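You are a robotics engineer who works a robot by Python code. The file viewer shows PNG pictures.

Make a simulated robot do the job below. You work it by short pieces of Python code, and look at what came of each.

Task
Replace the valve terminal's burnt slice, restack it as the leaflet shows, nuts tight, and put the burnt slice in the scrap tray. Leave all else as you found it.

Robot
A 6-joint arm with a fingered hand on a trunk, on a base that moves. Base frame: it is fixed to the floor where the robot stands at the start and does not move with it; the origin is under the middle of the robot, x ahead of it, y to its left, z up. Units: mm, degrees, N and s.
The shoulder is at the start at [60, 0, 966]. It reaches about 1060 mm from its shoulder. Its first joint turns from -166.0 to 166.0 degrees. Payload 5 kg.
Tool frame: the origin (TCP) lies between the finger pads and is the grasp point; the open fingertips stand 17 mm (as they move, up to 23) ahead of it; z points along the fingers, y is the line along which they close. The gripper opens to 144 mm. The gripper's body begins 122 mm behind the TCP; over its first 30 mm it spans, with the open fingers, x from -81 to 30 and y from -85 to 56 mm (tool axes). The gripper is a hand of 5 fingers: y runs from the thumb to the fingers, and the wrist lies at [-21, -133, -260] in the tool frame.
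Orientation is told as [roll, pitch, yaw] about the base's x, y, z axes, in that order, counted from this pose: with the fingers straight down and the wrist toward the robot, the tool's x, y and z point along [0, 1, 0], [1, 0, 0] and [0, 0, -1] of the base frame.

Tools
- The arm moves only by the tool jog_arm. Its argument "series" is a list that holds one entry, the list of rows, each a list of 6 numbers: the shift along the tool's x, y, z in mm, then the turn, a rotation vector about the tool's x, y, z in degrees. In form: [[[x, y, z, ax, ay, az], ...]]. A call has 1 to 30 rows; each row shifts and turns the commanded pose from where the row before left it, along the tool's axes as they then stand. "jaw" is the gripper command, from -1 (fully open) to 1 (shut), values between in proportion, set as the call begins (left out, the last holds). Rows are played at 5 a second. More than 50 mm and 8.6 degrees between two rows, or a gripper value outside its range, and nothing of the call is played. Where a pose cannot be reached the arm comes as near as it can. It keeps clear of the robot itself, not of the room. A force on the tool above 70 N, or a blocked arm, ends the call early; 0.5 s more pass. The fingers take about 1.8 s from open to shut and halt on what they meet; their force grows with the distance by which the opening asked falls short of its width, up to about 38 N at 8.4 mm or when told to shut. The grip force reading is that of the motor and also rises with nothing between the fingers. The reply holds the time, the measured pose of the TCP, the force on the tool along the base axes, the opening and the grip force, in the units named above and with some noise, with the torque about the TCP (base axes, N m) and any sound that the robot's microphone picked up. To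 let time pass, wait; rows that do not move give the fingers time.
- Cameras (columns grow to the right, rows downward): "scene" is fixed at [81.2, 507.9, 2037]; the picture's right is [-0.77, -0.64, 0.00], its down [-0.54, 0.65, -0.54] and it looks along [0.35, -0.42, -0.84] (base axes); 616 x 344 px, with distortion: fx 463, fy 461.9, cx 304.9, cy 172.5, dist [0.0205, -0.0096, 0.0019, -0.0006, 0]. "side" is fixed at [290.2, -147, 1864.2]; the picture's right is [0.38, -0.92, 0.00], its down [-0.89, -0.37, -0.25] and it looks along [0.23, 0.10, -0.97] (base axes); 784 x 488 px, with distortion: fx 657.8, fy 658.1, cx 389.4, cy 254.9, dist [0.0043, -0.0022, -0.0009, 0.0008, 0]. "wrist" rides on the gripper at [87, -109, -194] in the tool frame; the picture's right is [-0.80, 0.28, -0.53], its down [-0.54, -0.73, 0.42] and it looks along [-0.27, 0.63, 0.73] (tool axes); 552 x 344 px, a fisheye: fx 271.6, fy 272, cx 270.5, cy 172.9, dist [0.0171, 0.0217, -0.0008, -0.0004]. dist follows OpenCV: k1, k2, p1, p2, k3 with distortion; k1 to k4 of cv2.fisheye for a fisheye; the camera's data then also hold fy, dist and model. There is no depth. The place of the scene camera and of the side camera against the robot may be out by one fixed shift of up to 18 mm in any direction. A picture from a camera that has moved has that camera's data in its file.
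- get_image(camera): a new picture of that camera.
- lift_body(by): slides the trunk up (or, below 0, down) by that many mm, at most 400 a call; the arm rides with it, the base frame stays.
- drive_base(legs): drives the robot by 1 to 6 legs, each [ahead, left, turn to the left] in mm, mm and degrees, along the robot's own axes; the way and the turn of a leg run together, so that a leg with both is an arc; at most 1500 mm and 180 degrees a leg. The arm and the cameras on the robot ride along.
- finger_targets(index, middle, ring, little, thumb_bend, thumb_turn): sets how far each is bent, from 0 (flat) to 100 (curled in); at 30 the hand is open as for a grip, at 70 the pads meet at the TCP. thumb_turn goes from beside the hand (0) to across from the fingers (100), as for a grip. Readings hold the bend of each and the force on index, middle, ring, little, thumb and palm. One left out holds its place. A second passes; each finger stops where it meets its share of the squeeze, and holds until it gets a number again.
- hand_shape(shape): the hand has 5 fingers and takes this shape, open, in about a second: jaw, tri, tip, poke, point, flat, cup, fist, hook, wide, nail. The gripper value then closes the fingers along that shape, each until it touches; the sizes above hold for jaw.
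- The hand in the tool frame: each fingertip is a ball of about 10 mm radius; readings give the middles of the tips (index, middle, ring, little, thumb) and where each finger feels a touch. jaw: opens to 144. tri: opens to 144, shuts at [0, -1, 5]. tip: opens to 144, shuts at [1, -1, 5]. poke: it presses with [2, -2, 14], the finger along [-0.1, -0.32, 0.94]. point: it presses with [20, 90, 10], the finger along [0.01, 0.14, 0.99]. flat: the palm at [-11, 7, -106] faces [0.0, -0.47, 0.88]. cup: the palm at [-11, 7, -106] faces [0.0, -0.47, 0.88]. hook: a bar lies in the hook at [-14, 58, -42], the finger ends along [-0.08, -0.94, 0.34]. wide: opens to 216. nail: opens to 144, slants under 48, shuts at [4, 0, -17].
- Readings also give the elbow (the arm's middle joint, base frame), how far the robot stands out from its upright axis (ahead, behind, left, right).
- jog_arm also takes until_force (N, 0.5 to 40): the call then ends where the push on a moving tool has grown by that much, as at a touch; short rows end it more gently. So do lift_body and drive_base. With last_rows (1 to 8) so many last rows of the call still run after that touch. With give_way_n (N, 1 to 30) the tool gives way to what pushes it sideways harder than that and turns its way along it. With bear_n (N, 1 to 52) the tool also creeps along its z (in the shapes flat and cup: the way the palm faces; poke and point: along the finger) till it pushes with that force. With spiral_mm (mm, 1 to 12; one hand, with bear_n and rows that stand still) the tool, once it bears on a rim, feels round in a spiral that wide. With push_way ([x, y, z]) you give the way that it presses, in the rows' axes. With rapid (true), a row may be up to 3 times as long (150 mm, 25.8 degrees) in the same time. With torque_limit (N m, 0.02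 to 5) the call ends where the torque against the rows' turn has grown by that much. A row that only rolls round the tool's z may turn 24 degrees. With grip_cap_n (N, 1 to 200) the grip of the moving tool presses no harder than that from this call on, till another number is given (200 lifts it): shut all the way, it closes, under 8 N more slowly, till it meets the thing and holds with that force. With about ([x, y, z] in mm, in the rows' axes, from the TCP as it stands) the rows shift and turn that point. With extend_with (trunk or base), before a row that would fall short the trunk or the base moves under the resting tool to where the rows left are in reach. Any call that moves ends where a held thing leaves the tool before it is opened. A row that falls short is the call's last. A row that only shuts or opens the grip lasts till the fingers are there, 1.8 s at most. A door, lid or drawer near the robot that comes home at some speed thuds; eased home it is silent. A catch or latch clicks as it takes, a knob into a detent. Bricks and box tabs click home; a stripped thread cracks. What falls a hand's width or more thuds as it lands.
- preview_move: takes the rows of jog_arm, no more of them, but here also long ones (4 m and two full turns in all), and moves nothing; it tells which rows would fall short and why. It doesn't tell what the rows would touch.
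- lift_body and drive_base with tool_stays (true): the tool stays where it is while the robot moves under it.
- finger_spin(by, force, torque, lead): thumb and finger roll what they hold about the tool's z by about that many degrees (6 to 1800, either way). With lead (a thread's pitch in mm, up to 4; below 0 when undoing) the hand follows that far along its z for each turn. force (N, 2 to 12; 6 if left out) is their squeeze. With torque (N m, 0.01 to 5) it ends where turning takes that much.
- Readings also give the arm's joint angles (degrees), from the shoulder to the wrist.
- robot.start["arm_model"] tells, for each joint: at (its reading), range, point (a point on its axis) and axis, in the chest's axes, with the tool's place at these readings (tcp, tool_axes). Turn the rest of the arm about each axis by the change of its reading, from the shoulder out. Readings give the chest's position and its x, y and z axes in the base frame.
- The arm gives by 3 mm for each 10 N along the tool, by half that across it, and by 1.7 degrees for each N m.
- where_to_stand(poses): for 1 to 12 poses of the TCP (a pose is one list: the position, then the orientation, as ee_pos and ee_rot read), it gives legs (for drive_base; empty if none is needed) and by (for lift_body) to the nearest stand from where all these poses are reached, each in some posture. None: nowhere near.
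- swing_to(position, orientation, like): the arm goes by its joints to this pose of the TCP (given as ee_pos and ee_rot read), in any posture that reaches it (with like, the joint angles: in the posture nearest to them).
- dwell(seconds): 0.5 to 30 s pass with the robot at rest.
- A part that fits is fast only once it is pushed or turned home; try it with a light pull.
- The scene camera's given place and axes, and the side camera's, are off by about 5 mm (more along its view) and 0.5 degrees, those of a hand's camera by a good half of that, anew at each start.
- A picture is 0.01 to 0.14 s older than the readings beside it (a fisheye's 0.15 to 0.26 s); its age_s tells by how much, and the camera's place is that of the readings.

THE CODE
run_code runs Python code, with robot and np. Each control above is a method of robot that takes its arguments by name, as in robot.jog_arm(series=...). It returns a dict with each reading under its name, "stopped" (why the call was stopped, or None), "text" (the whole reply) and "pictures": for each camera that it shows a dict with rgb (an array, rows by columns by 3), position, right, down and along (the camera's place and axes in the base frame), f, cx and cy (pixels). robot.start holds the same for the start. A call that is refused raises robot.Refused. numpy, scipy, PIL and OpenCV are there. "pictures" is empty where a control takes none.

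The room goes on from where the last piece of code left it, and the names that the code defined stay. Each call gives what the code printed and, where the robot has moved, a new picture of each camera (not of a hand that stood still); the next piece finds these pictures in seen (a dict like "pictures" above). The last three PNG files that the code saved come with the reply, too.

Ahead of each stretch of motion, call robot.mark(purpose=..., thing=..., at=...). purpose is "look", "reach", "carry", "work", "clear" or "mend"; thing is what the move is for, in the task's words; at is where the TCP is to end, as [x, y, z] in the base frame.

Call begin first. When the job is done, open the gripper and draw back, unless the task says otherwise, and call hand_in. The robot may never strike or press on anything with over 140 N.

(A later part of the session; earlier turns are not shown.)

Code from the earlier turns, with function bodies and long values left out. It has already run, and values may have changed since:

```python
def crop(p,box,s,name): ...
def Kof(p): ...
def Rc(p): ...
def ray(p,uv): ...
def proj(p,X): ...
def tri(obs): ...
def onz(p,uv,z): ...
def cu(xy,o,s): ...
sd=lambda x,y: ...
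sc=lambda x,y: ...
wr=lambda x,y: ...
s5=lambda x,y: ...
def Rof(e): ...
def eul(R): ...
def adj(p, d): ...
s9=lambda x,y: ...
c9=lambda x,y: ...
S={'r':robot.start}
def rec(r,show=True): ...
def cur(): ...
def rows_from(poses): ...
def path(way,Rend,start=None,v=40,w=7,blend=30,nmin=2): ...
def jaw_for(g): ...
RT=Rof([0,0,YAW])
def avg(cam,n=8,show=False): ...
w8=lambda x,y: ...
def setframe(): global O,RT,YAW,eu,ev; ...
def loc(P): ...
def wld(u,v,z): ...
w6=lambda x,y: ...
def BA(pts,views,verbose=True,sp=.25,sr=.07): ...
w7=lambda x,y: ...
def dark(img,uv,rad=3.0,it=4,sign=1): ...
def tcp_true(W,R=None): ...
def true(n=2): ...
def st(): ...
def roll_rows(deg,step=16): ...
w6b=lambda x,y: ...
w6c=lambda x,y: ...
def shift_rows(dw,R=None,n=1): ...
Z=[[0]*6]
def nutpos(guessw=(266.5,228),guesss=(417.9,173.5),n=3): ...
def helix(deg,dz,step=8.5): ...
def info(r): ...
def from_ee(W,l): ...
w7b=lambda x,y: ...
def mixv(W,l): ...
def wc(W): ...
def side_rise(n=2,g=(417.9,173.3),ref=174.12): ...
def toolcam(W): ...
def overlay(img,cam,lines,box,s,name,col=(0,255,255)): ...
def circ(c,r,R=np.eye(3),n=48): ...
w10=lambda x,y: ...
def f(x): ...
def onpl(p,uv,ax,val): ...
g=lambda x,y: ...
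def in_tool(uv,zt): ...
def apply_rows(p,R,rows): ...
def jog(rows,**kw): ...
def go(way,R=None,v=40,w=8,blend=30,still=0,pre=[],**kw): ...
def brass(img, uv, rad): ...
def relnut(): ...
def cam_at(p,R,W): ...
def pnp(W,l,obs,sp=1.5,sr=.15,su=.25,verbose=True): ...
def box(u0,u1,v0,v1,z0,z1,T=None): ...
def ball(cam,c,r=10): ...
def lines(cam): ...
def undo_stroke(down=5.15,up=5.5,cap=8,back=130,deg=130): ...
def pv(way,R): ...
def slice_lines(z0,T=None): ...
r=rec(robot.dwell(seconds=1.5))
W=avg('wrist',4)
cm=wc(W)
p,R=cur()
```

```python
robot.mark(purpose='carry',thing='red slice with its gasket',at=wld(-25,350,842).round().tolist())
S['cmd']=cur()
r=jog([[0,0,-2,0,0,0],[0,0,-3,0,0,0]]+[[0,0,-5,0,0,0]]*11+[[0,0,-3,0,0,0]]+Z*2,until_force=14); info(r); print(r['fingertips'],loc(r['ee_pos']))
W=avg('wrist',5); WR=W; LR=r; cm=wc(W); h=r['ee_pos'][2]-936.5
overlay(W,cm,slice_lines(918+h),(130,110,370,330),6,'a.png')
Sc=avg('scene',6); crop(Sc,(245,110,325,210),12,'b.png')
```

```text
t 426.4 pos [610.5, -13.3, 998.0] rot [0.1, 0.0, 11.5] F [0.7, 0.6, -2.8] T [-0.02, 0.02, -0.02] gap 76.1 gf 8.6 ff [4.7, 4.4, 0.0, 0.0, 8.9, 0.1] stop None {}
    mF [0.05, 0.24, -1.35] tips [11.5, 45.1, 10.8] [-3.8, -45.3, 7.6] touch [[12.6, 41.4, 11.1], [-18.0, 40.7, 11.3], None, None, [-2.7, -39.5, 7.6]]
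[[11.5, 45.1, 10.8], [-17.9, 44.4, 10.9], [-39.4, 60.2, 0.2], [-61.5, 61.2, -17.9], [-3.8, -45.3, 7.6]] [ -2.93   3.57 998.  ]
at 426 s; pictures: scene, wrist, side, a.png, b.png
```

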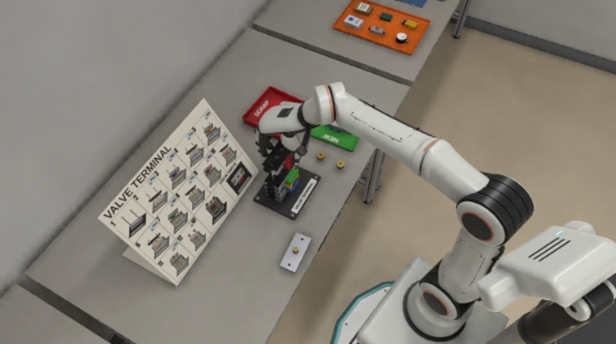

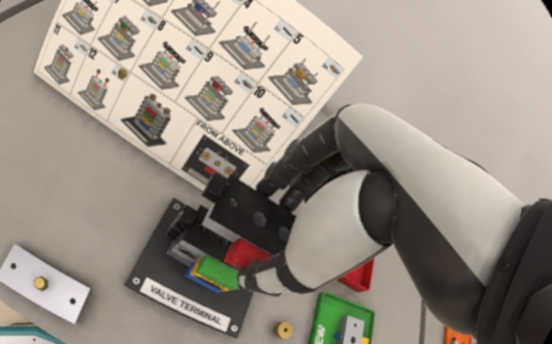

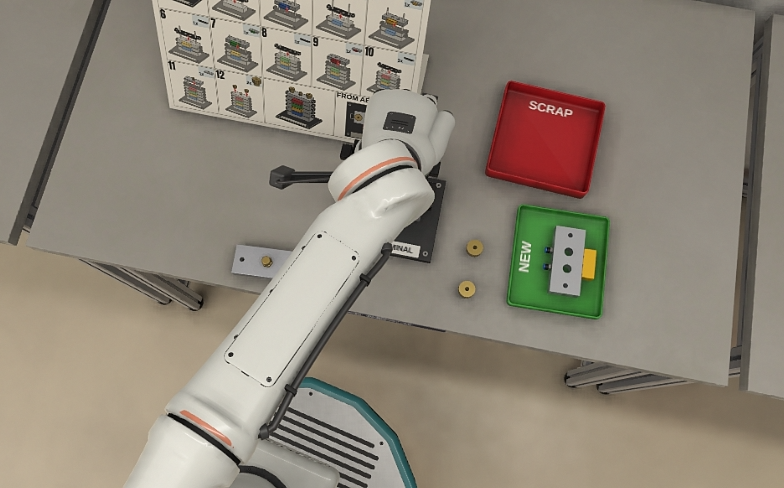

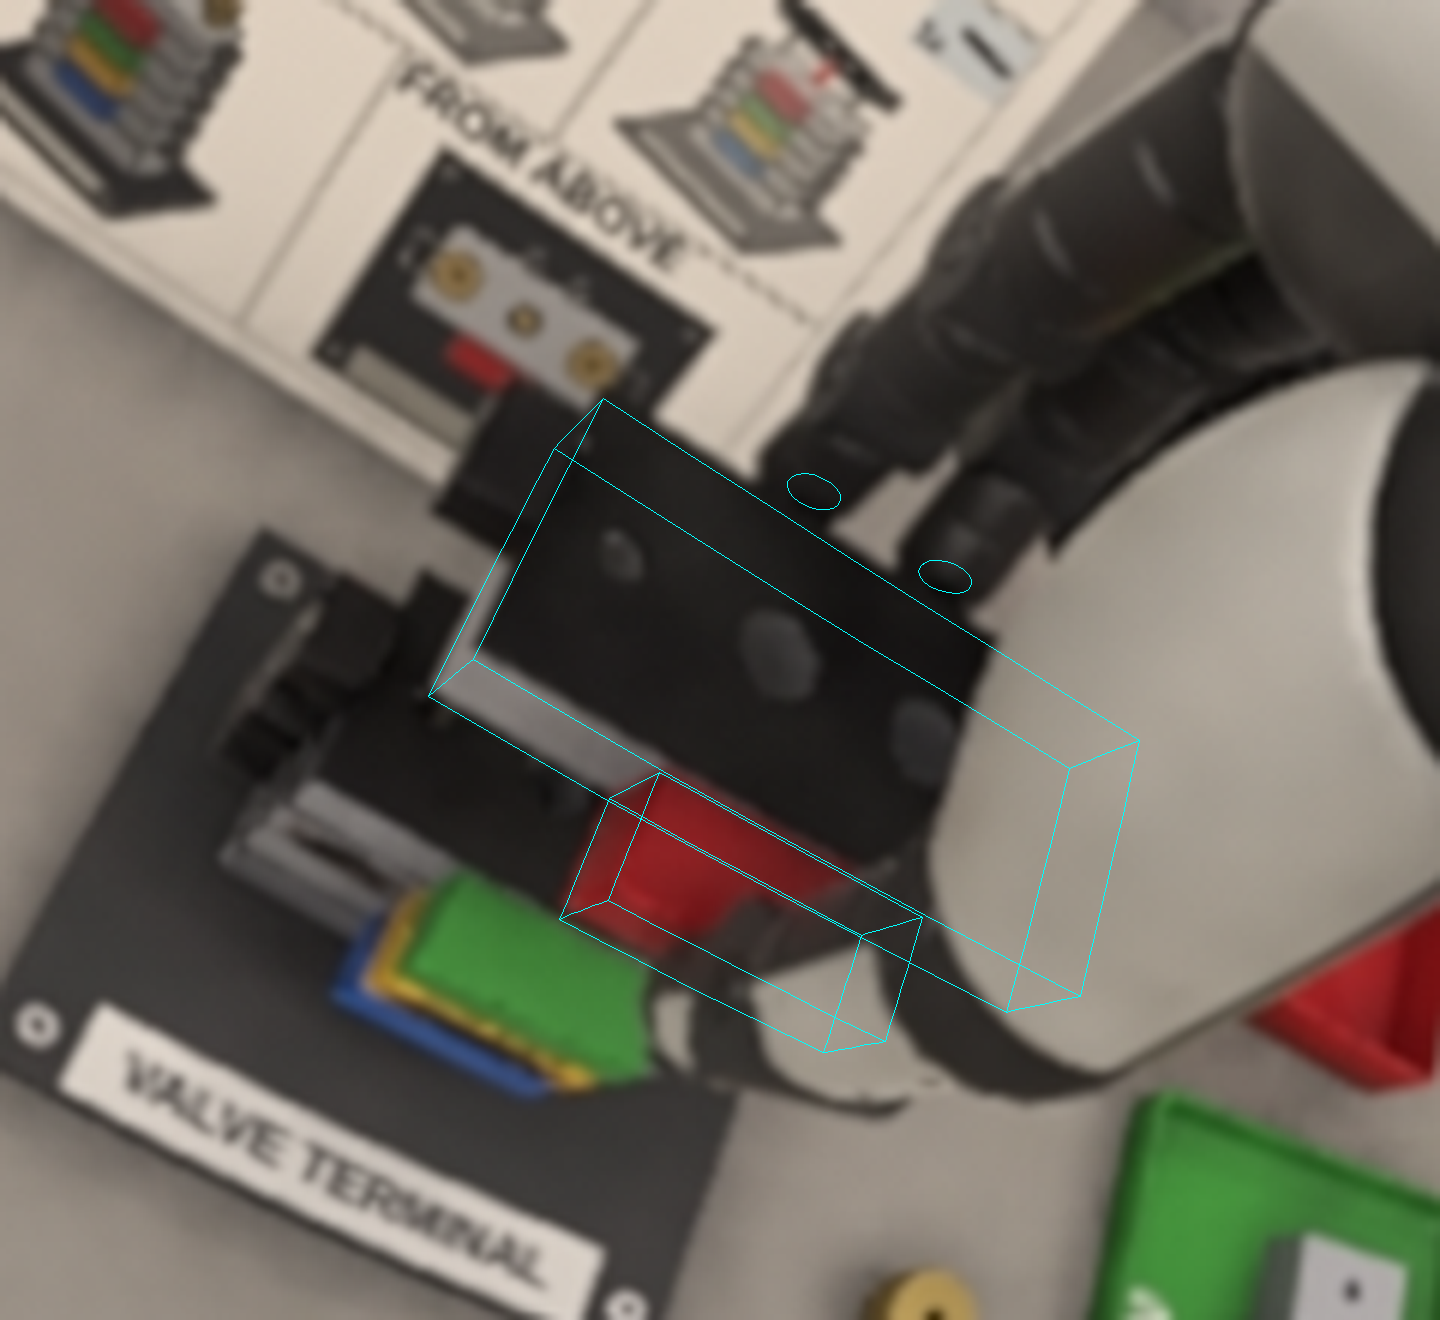

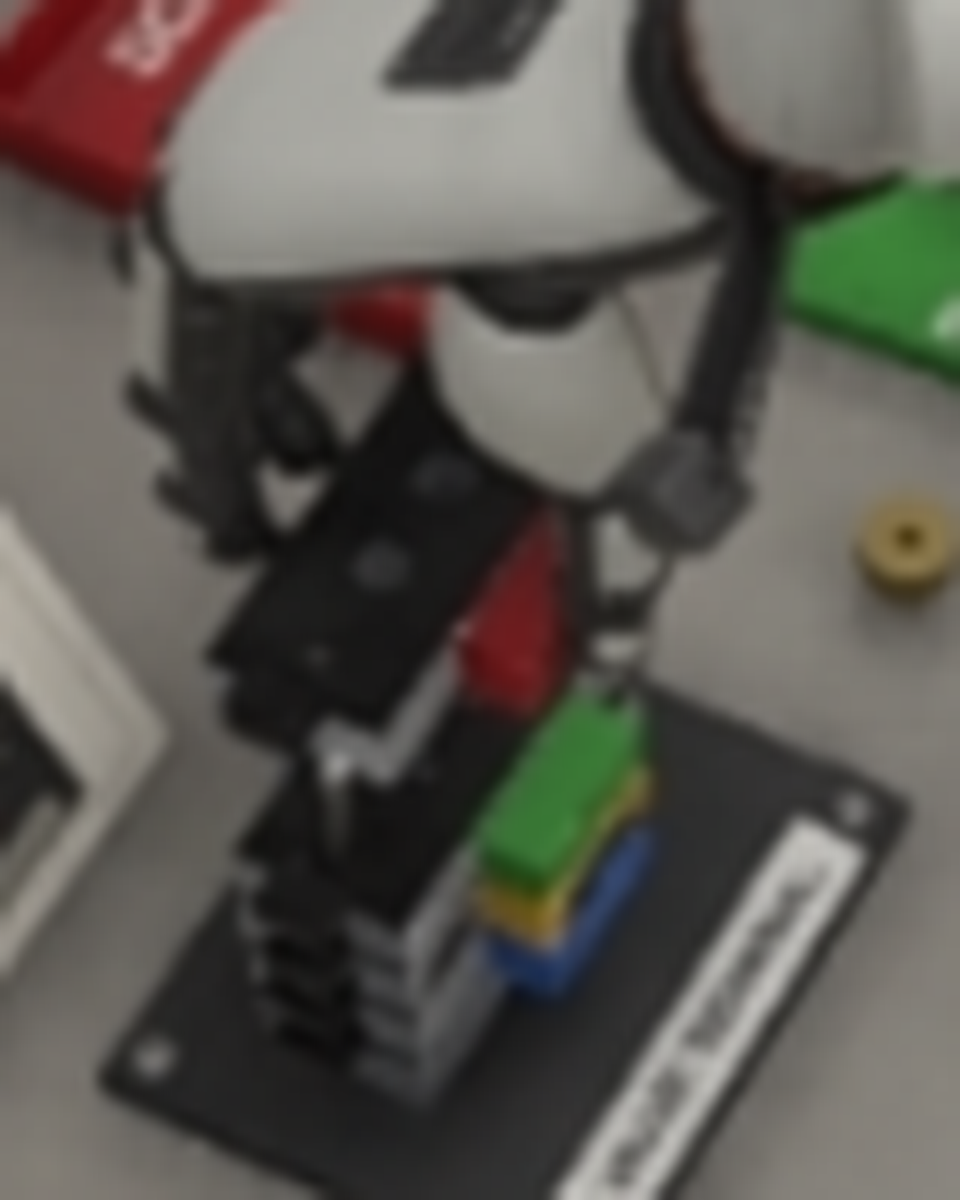

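```python
r=go([wld(-28,335,1005),wld(-30,350,853)],RT,v=30,blend=110)
r=jog([[0,0,2,0,0,0]]*10,until_force=6.0); info(r); print(loc(r['ee_pos']),r['fingertips'])
W=avg('wrist',3); crop(W,(170,150,330,310),7,'a.png')
```

```text
t 430.9 pos [516.3, 321.4, 850.8] rot [0.1, 0.3, 11.4] F [0.4, 0.1, -2.2] T [0.0, -0.02, 0.02] gap 76.1 gf 9.2 ff [4.7, 4.3, 0.0, 0.1, 9.0, 0.0] stop None {}
t 433.1 pos [517.4, 320.9, 841.7] rot [0.0, -0.2, 11.3] F [1.3, 0.4, 0.2] T [0.0, -0.1, -0.01] gap 76.1 gf 9.3 ff [5.1, 5.2, 0.0, 0.1, 8.7, 0.0] stop stopped in row 8: the force on the tool changed by as much as was asked; the commanded pose now lies on the row's line, as far along as the tool got {}
    mF None tips [11.5, 45.1, 10.8] [-3.8, -45.3, 7.6] touch [[12.0, 40.5, 10.9], [-16.4, 41.8, 14.3], None, None, [-2.7, -38.4, 7.8]]
[-28.25 349.57 841.7 ] [[11.5, 45.1, 10.8], [-17.9, 44.4, 10.9], [-39.4, 60.2, 0.2], [-61.5, 61.2, -17.9], [-3.8, -45.3, 7.6]]
at 433 s; pictures: scene, wrist, side, a.png
```

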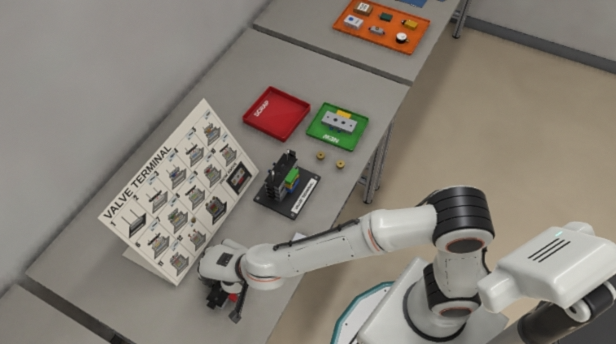

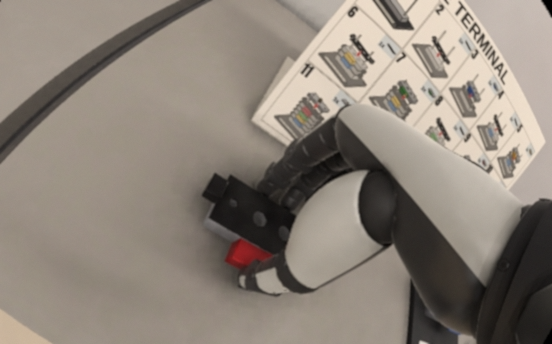

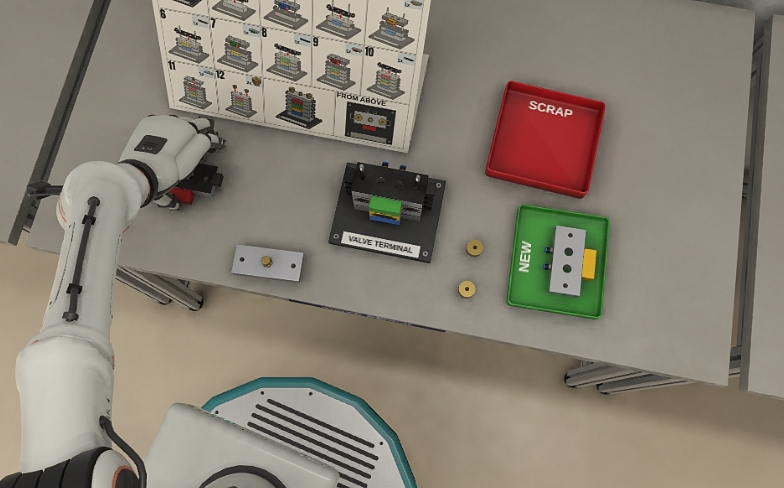

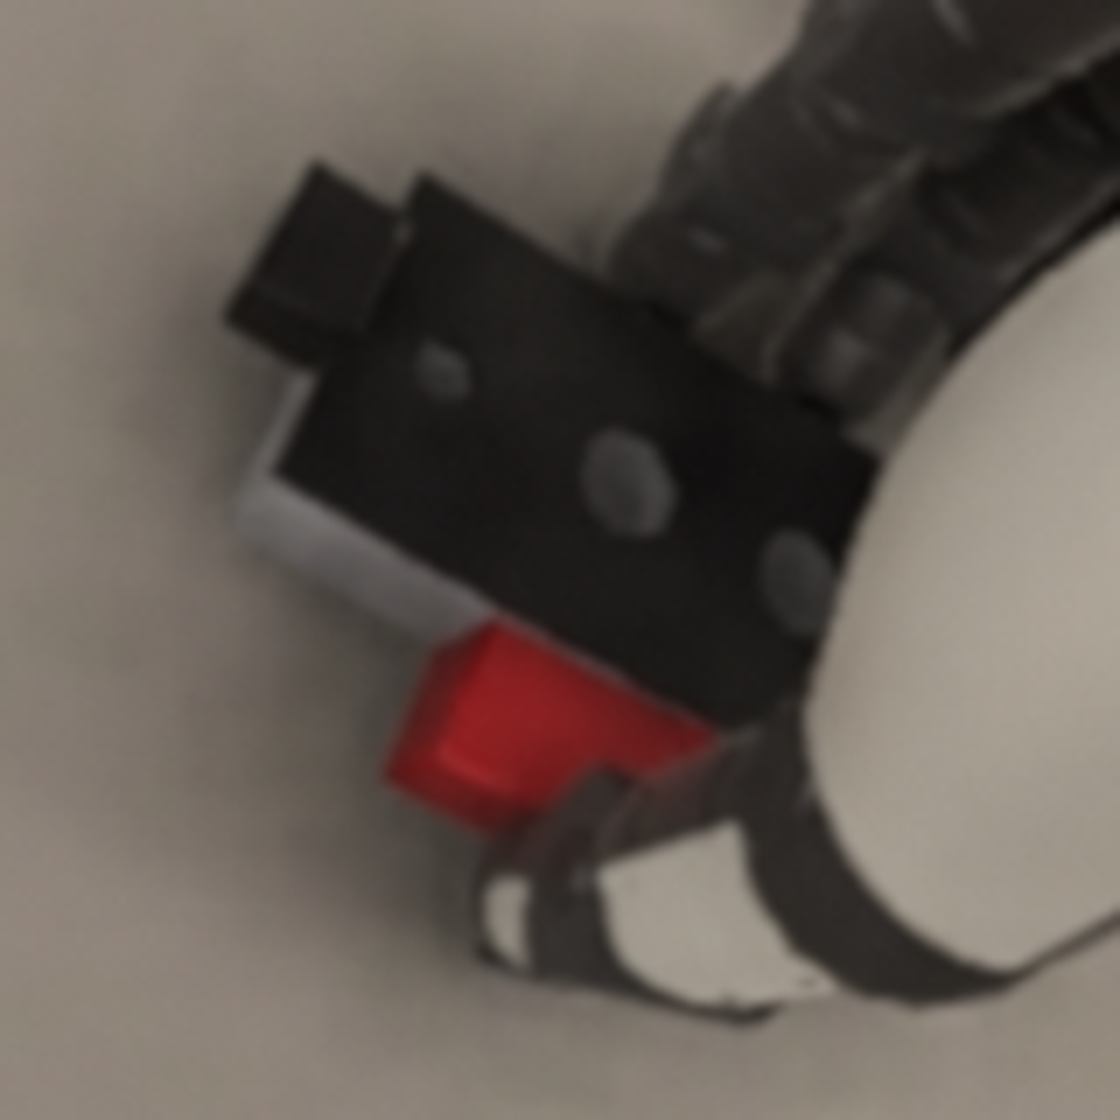

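```python
robot.mark(purpose='clear',thing='red slice',at=wld(-28,350,900).round().tolist())
Wb=W
r=jog(Z*3,jaw=jaw_for(98)); print(r['fingertips'])
W=avg('wrist',4); crop(W,(170,150,330,310),7,'a.png'); WRP=W; LRP=r
robot.mark(purpose='reach',thing='green slice with its gasket',at=wld(-4,3.5,915).round().tolist())
p,R=S['cmd']
r=go([p+[0,0,175],wld(-4,3.5,1020),wld(-4,3.5,917.5)],RT,v=40,blend=[110,30],still=2); print(r['fingertips'],loc(r['ee_pos']))
W=avg('wrist',4); cm=wc(W); overlay(W,cm,slice_lines(897),(130,110,370,330),6,'b.png')
Sd=avg('side',6); crop(Sd,(130,140,240,230),12,'c.png')
```

```text
t 434.1 pos [515.3, 322.0, 843.2] rot [-0.3, 0.1, 11.3] F [-1.0, -0.5, 1.3] T [0.0, -0.07, -0.01] gap 101.7 gf 12.7 ff [0.0, 3.6, 0.0, 0.1, 4.1, 0.1] stop None {}
[[9.3, 66.3, 7.8], [-15.8, 35.1, 6.6], [-39.1, 47.8, 0.5], [-61.0, 51.5, -16.5], [0.4, -58.4, 6.0]]
t 435.1 pos [515.1, 323.1, 867.0] rot [-0.3, 0.1, 11.3] F [-0.2, -0.8, -0.3] T [0.06, -0.01, -0.01] gap 96.6 gf 0.0 ff [0.0, 0.1, 0.0, 0.0, 0.1, 0.0] stop stopped in row 3: the held thing left the tool; the commanded pose is now the measured one {}
[[9.5, 58.7, 5.1], [-16.1, 57.7, 6.4], [-38.2, 59.2, -0.3], [-60.4, 59.4, -17.6], [-0.4, -61.6, 4.4]] [-30.07 352.18 867.  ]
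at 435 s; pictures: scene, wrist, side, a.png, b.png, c.png
```

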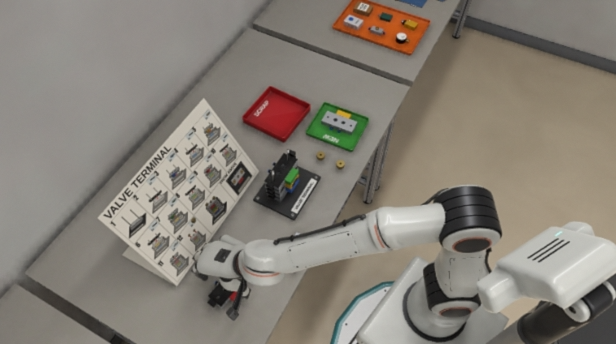

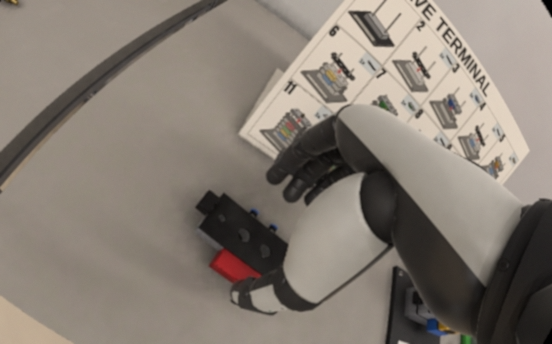

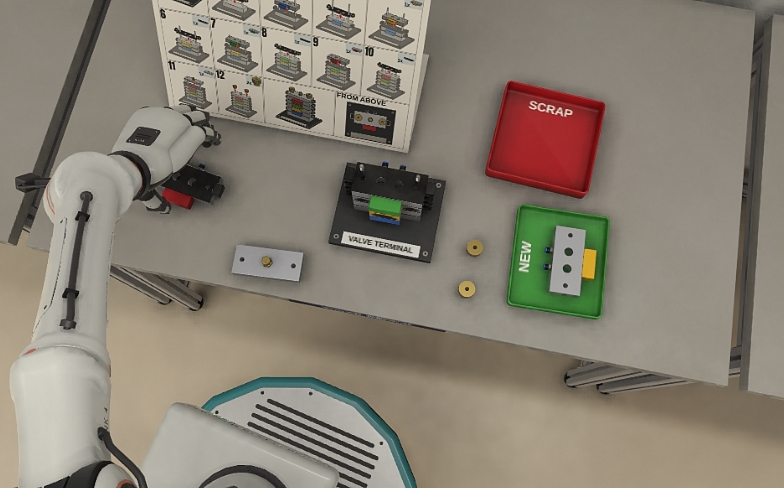

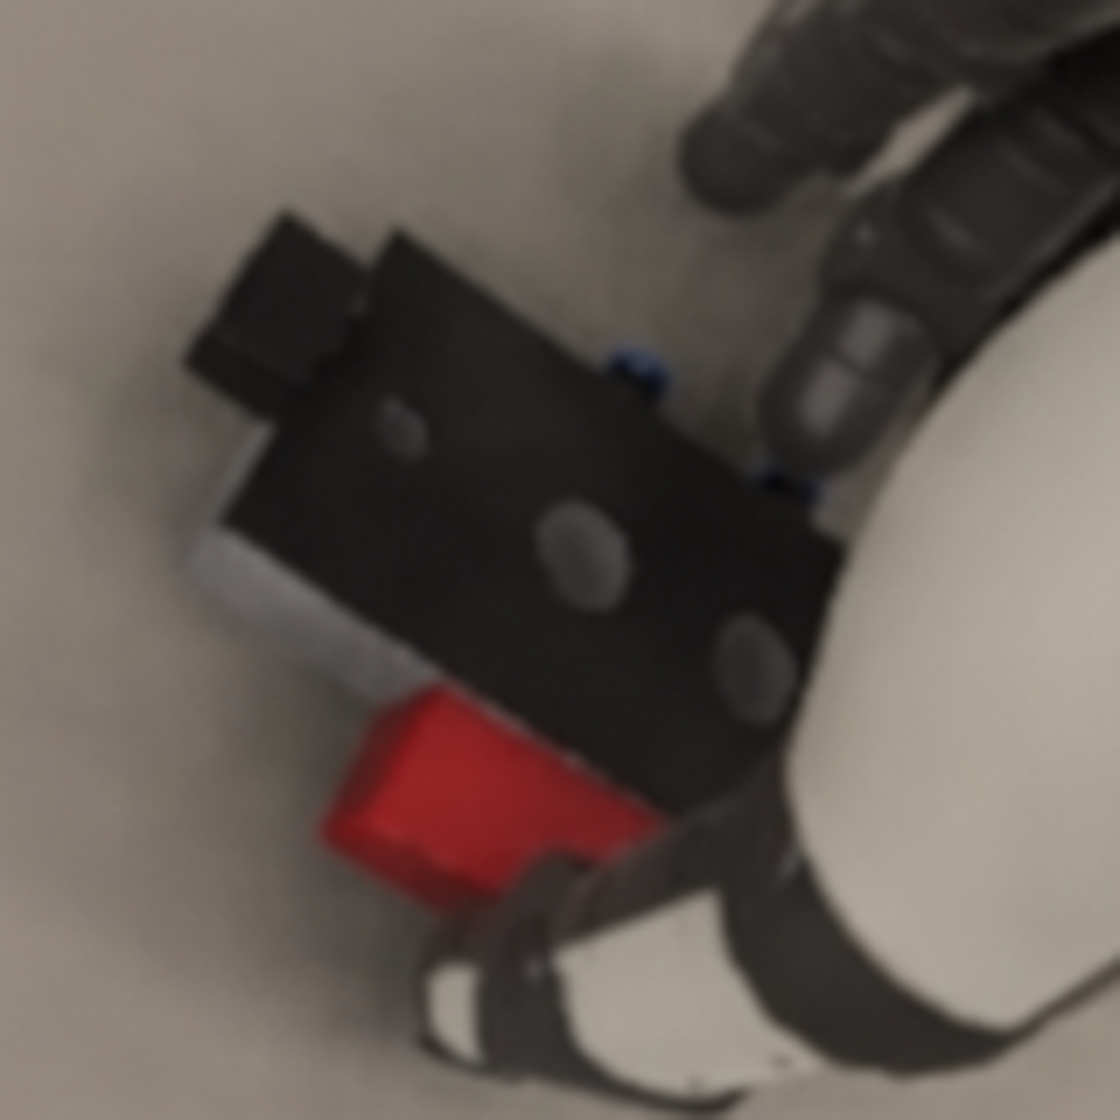

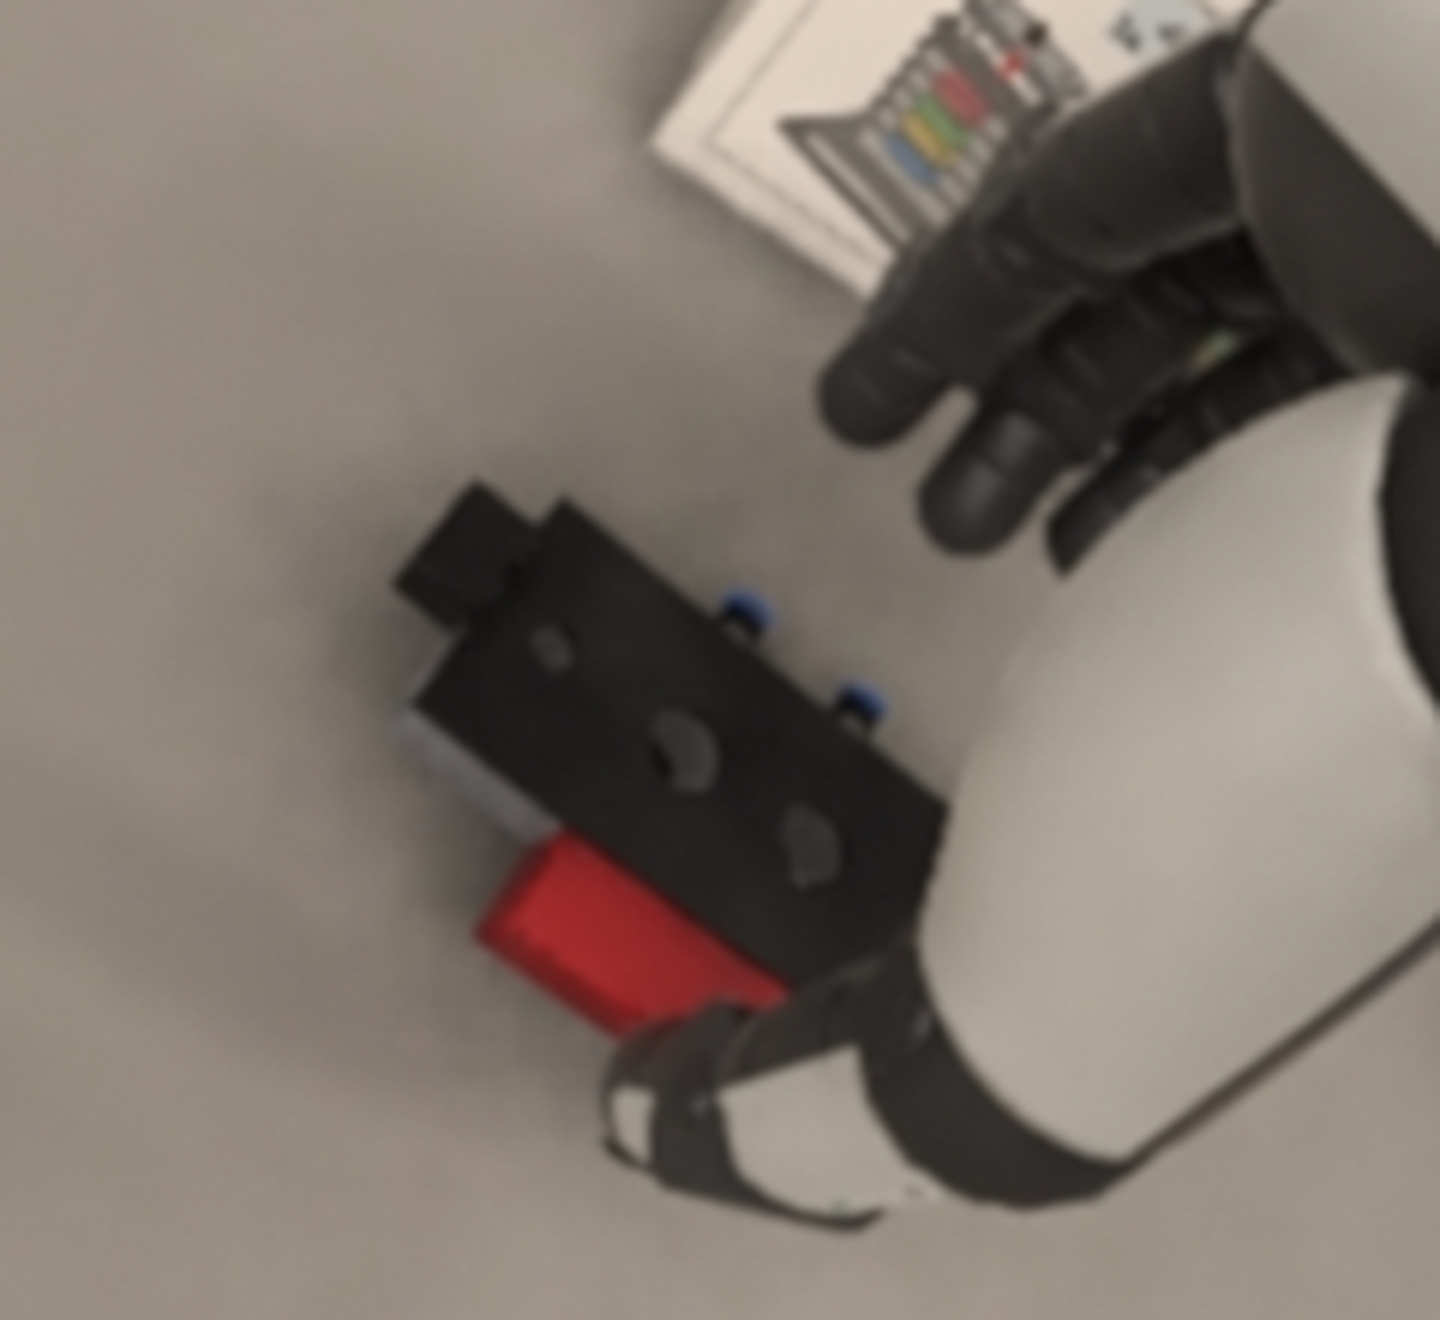

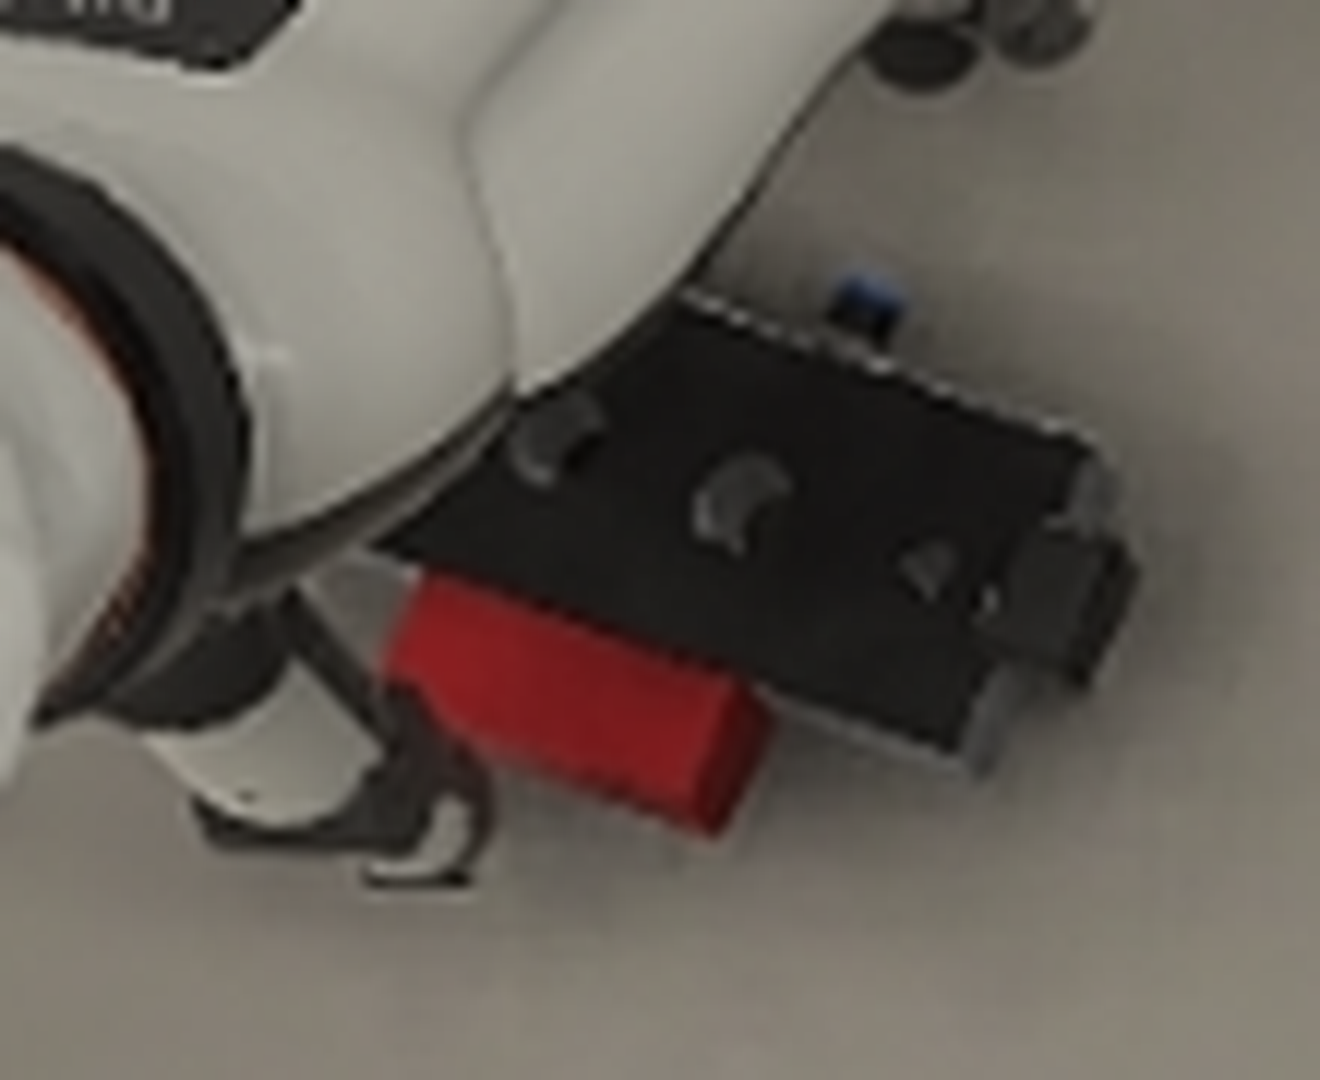

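```python
p,R=S['cmd']
r=go([p+[0,0,150],wld(-4,3.5,1020),wld(-4,3.5,917.5)],RT,v=40,blend=[110,30],still=2); print(r['fingertips'],loc(r['ee_pos']))
W=avg('wrist',4); cm=wc(W); overlay(W,cm,slice_lines(897),(130,110,370,330),6,'b.png')
Sd=avg('side',8); crop(Sd,(125,140,235,220),13,'c.png')
```

```text
t 439.8 pos [610.3, -14.3, 917.0] rot [0.1, 0.0, 11.5] F [-0.8, 0.6, 1.0] T [0.01, 0.0, 0.01] gap 96.8 gf 0.1 ff [0.0, 0.1, 0.0, 0.0, 0.1, 0.0] stop None {}
[[9.5, 58.7, 5.1], [-15.8, 58.8, 5.9], [-38.2, 59.2, -0.3], [-59.6, 60.3, -16.9], [-0.4, -61.6, 4.4]] [ -3.32   2.63 917.  ]
at 440 s; pictures: scene, wrist, side, b.png, c.png
```

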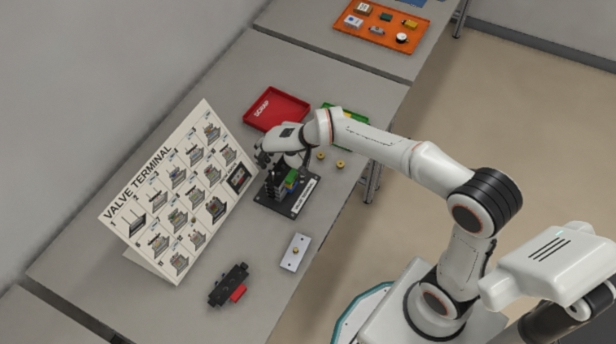

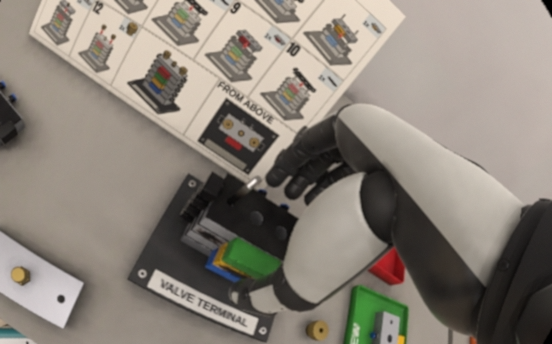

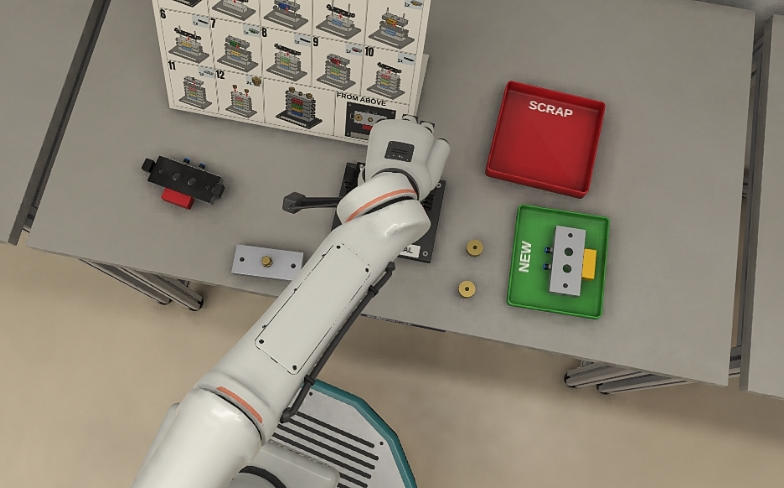

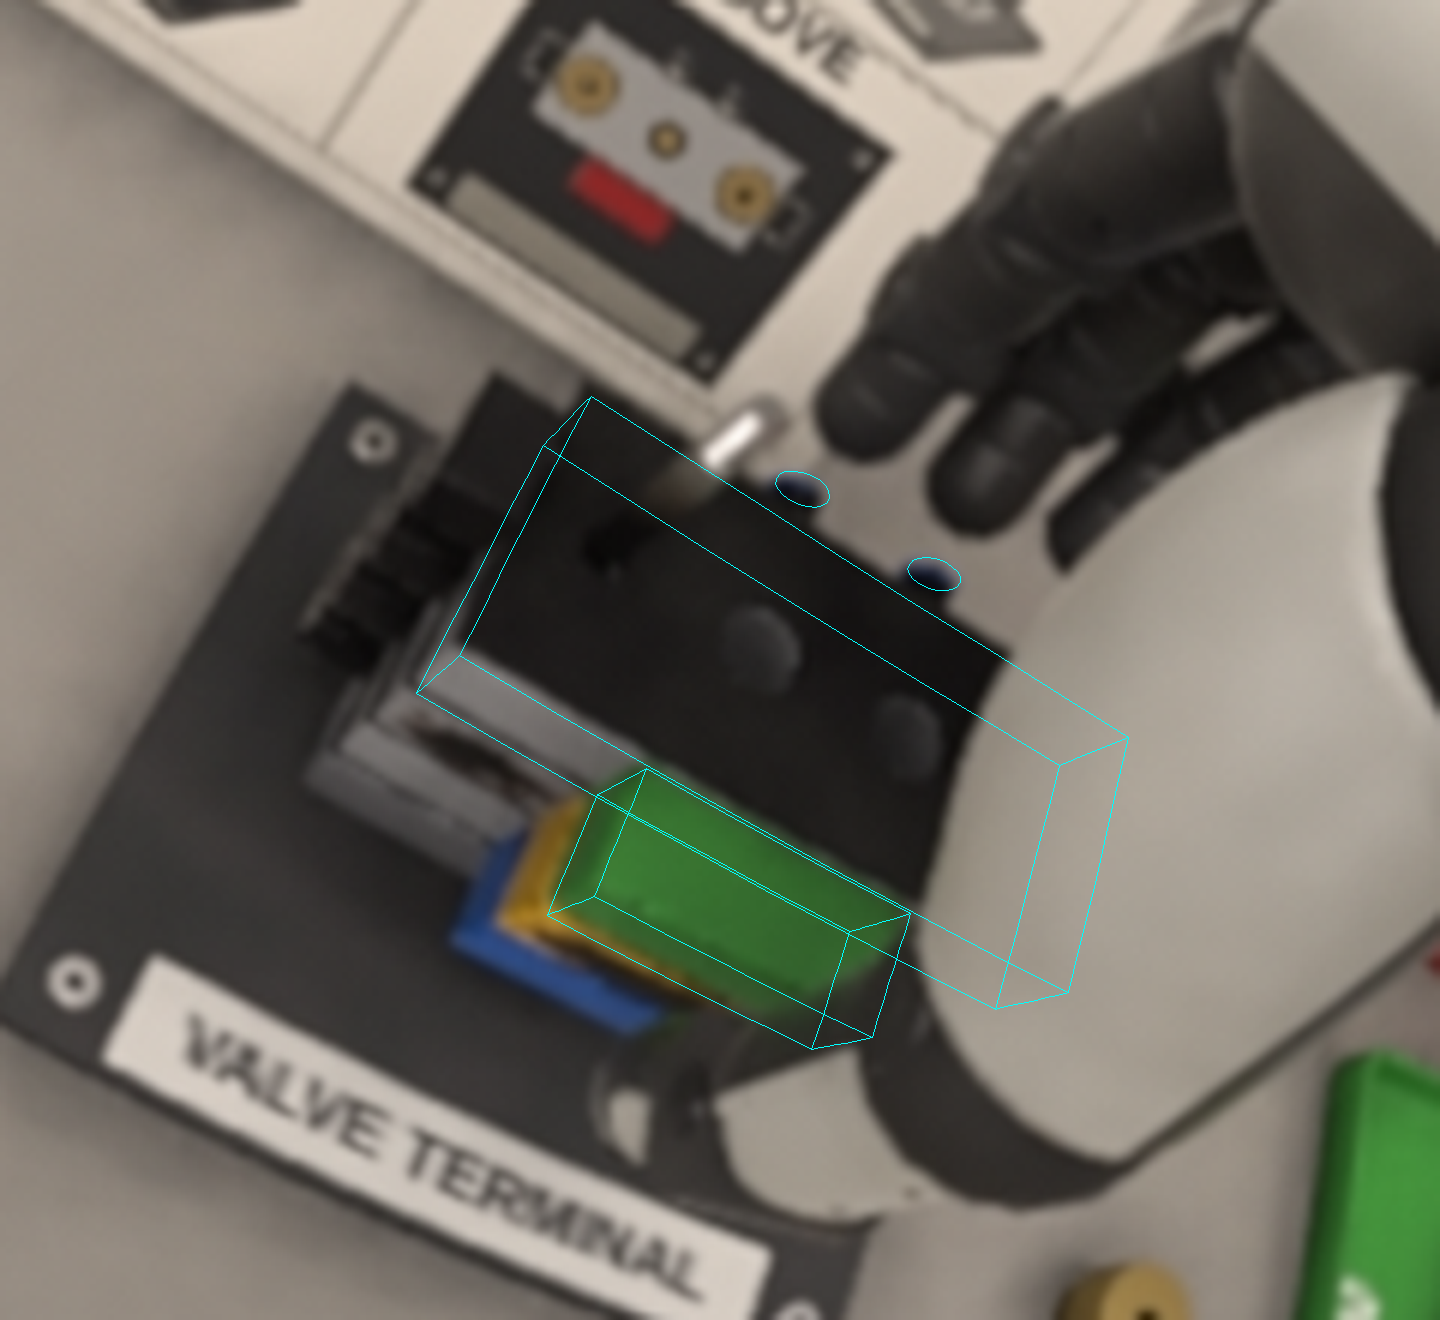

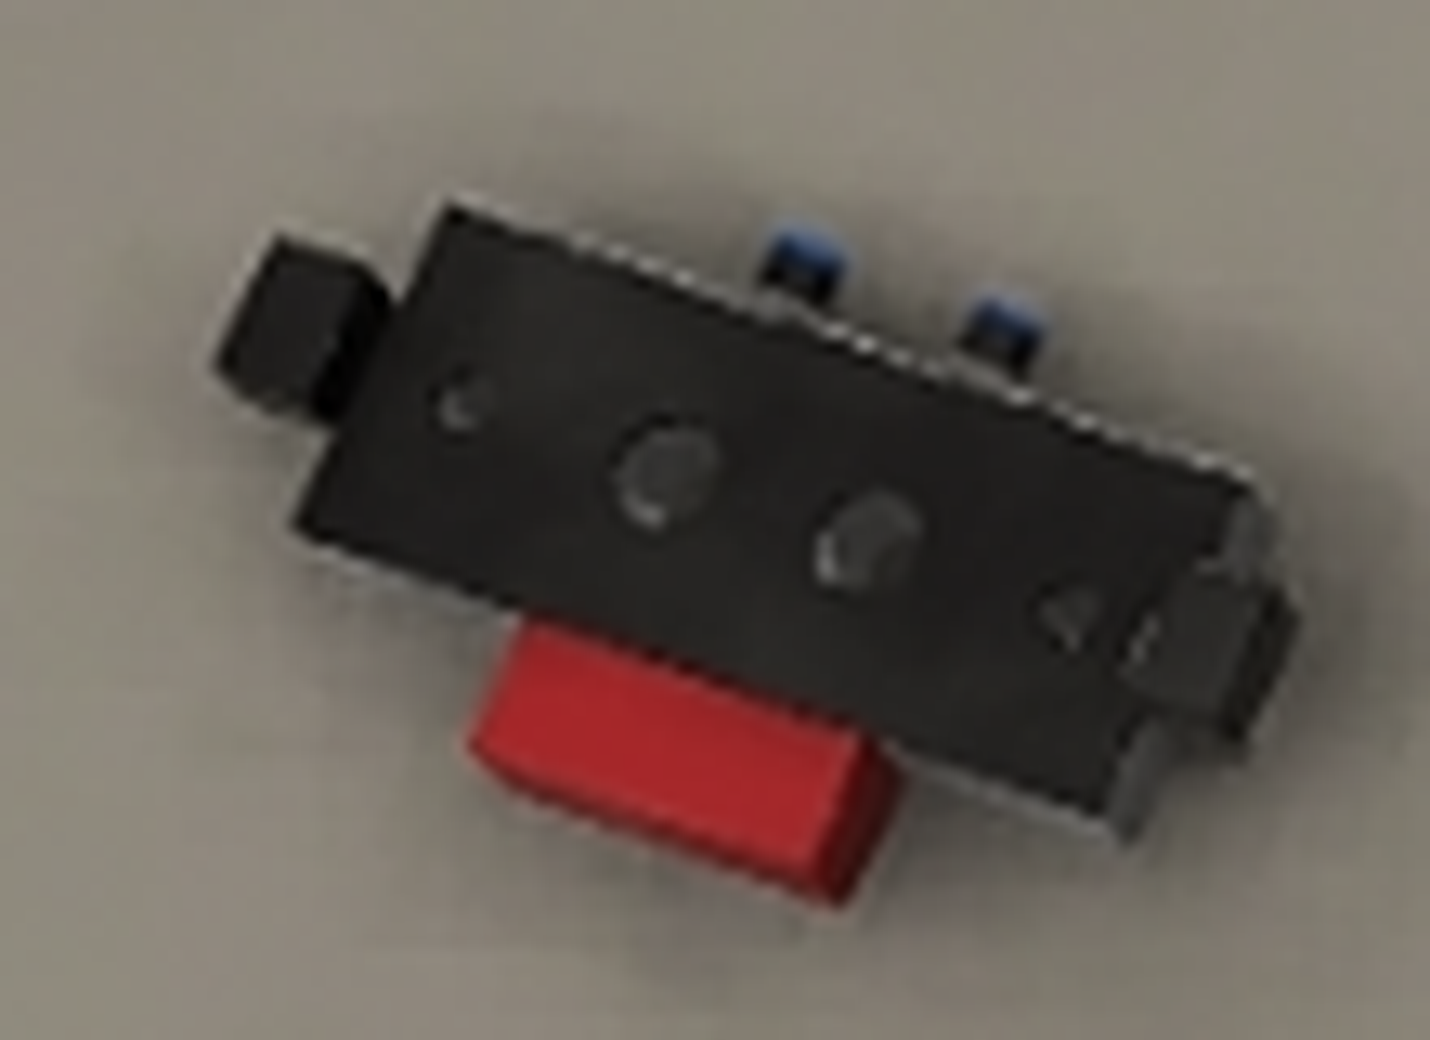

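```python
def grip3(wait=2.0):
    r=rec(robot.finger_targets(index=70,middle=70,thumb_bend=70))
    r=rec(robot.dwell(seconds=wait)); info(r); p,R=cur()
    print('    TCP',loc(p),'touches',[loc(p+R@np.array(t)) for t in (r.get('touch') or []) if t is not None]); S['cmd']=cur(); return r
r=grip3()
W=avg('wrist',4); cm=wc(W); overlay(W,cm,slice_lines(897),(130,110,370,330),6,'a.png')
```

```text
t 441.0 pos [607.6, -15.9, 919.8] rot [0.2, 0.1, 11.5] F [-10.3, -0.1, 10.7] T [0.1, 0.0, -0.11] gap 78.8 gf 0.0 ff [0.0, 0.0, 0.0, 0.0, 0.0, 0.0] stop None {}
t 443.0 pos [609.0, -15.4, 919.3] rot [0.1, 0.0, 11.4] F [-3.0, -0.4, 2.4] T [-0.03, 0.06, 0.01] gap 76.8 gf 5.7 ff [3.4, 0.6, 0.0, 0.0, 7.3, 0.0] stop None {}
    mF [-5.28, -0.69, 6.08] tips [10.5, 45.2, 9.9] [-1.8, -44.5, 6.4] touch [[11.3, 41.5, 10.4], [-18.2, 40.5, 10.4], None, None, [-2.9, -38.9, 7.3]]
    TCP [ -4.81   1.81 919.3 ] touches [array([ 36.68,  13.14, 908.92]), array([ 35.69, -16.36, 908.87]), array([-43.71,  -1.09, 911.99])]
at 443 s; pictures: scene, wrist, side, a.png
```

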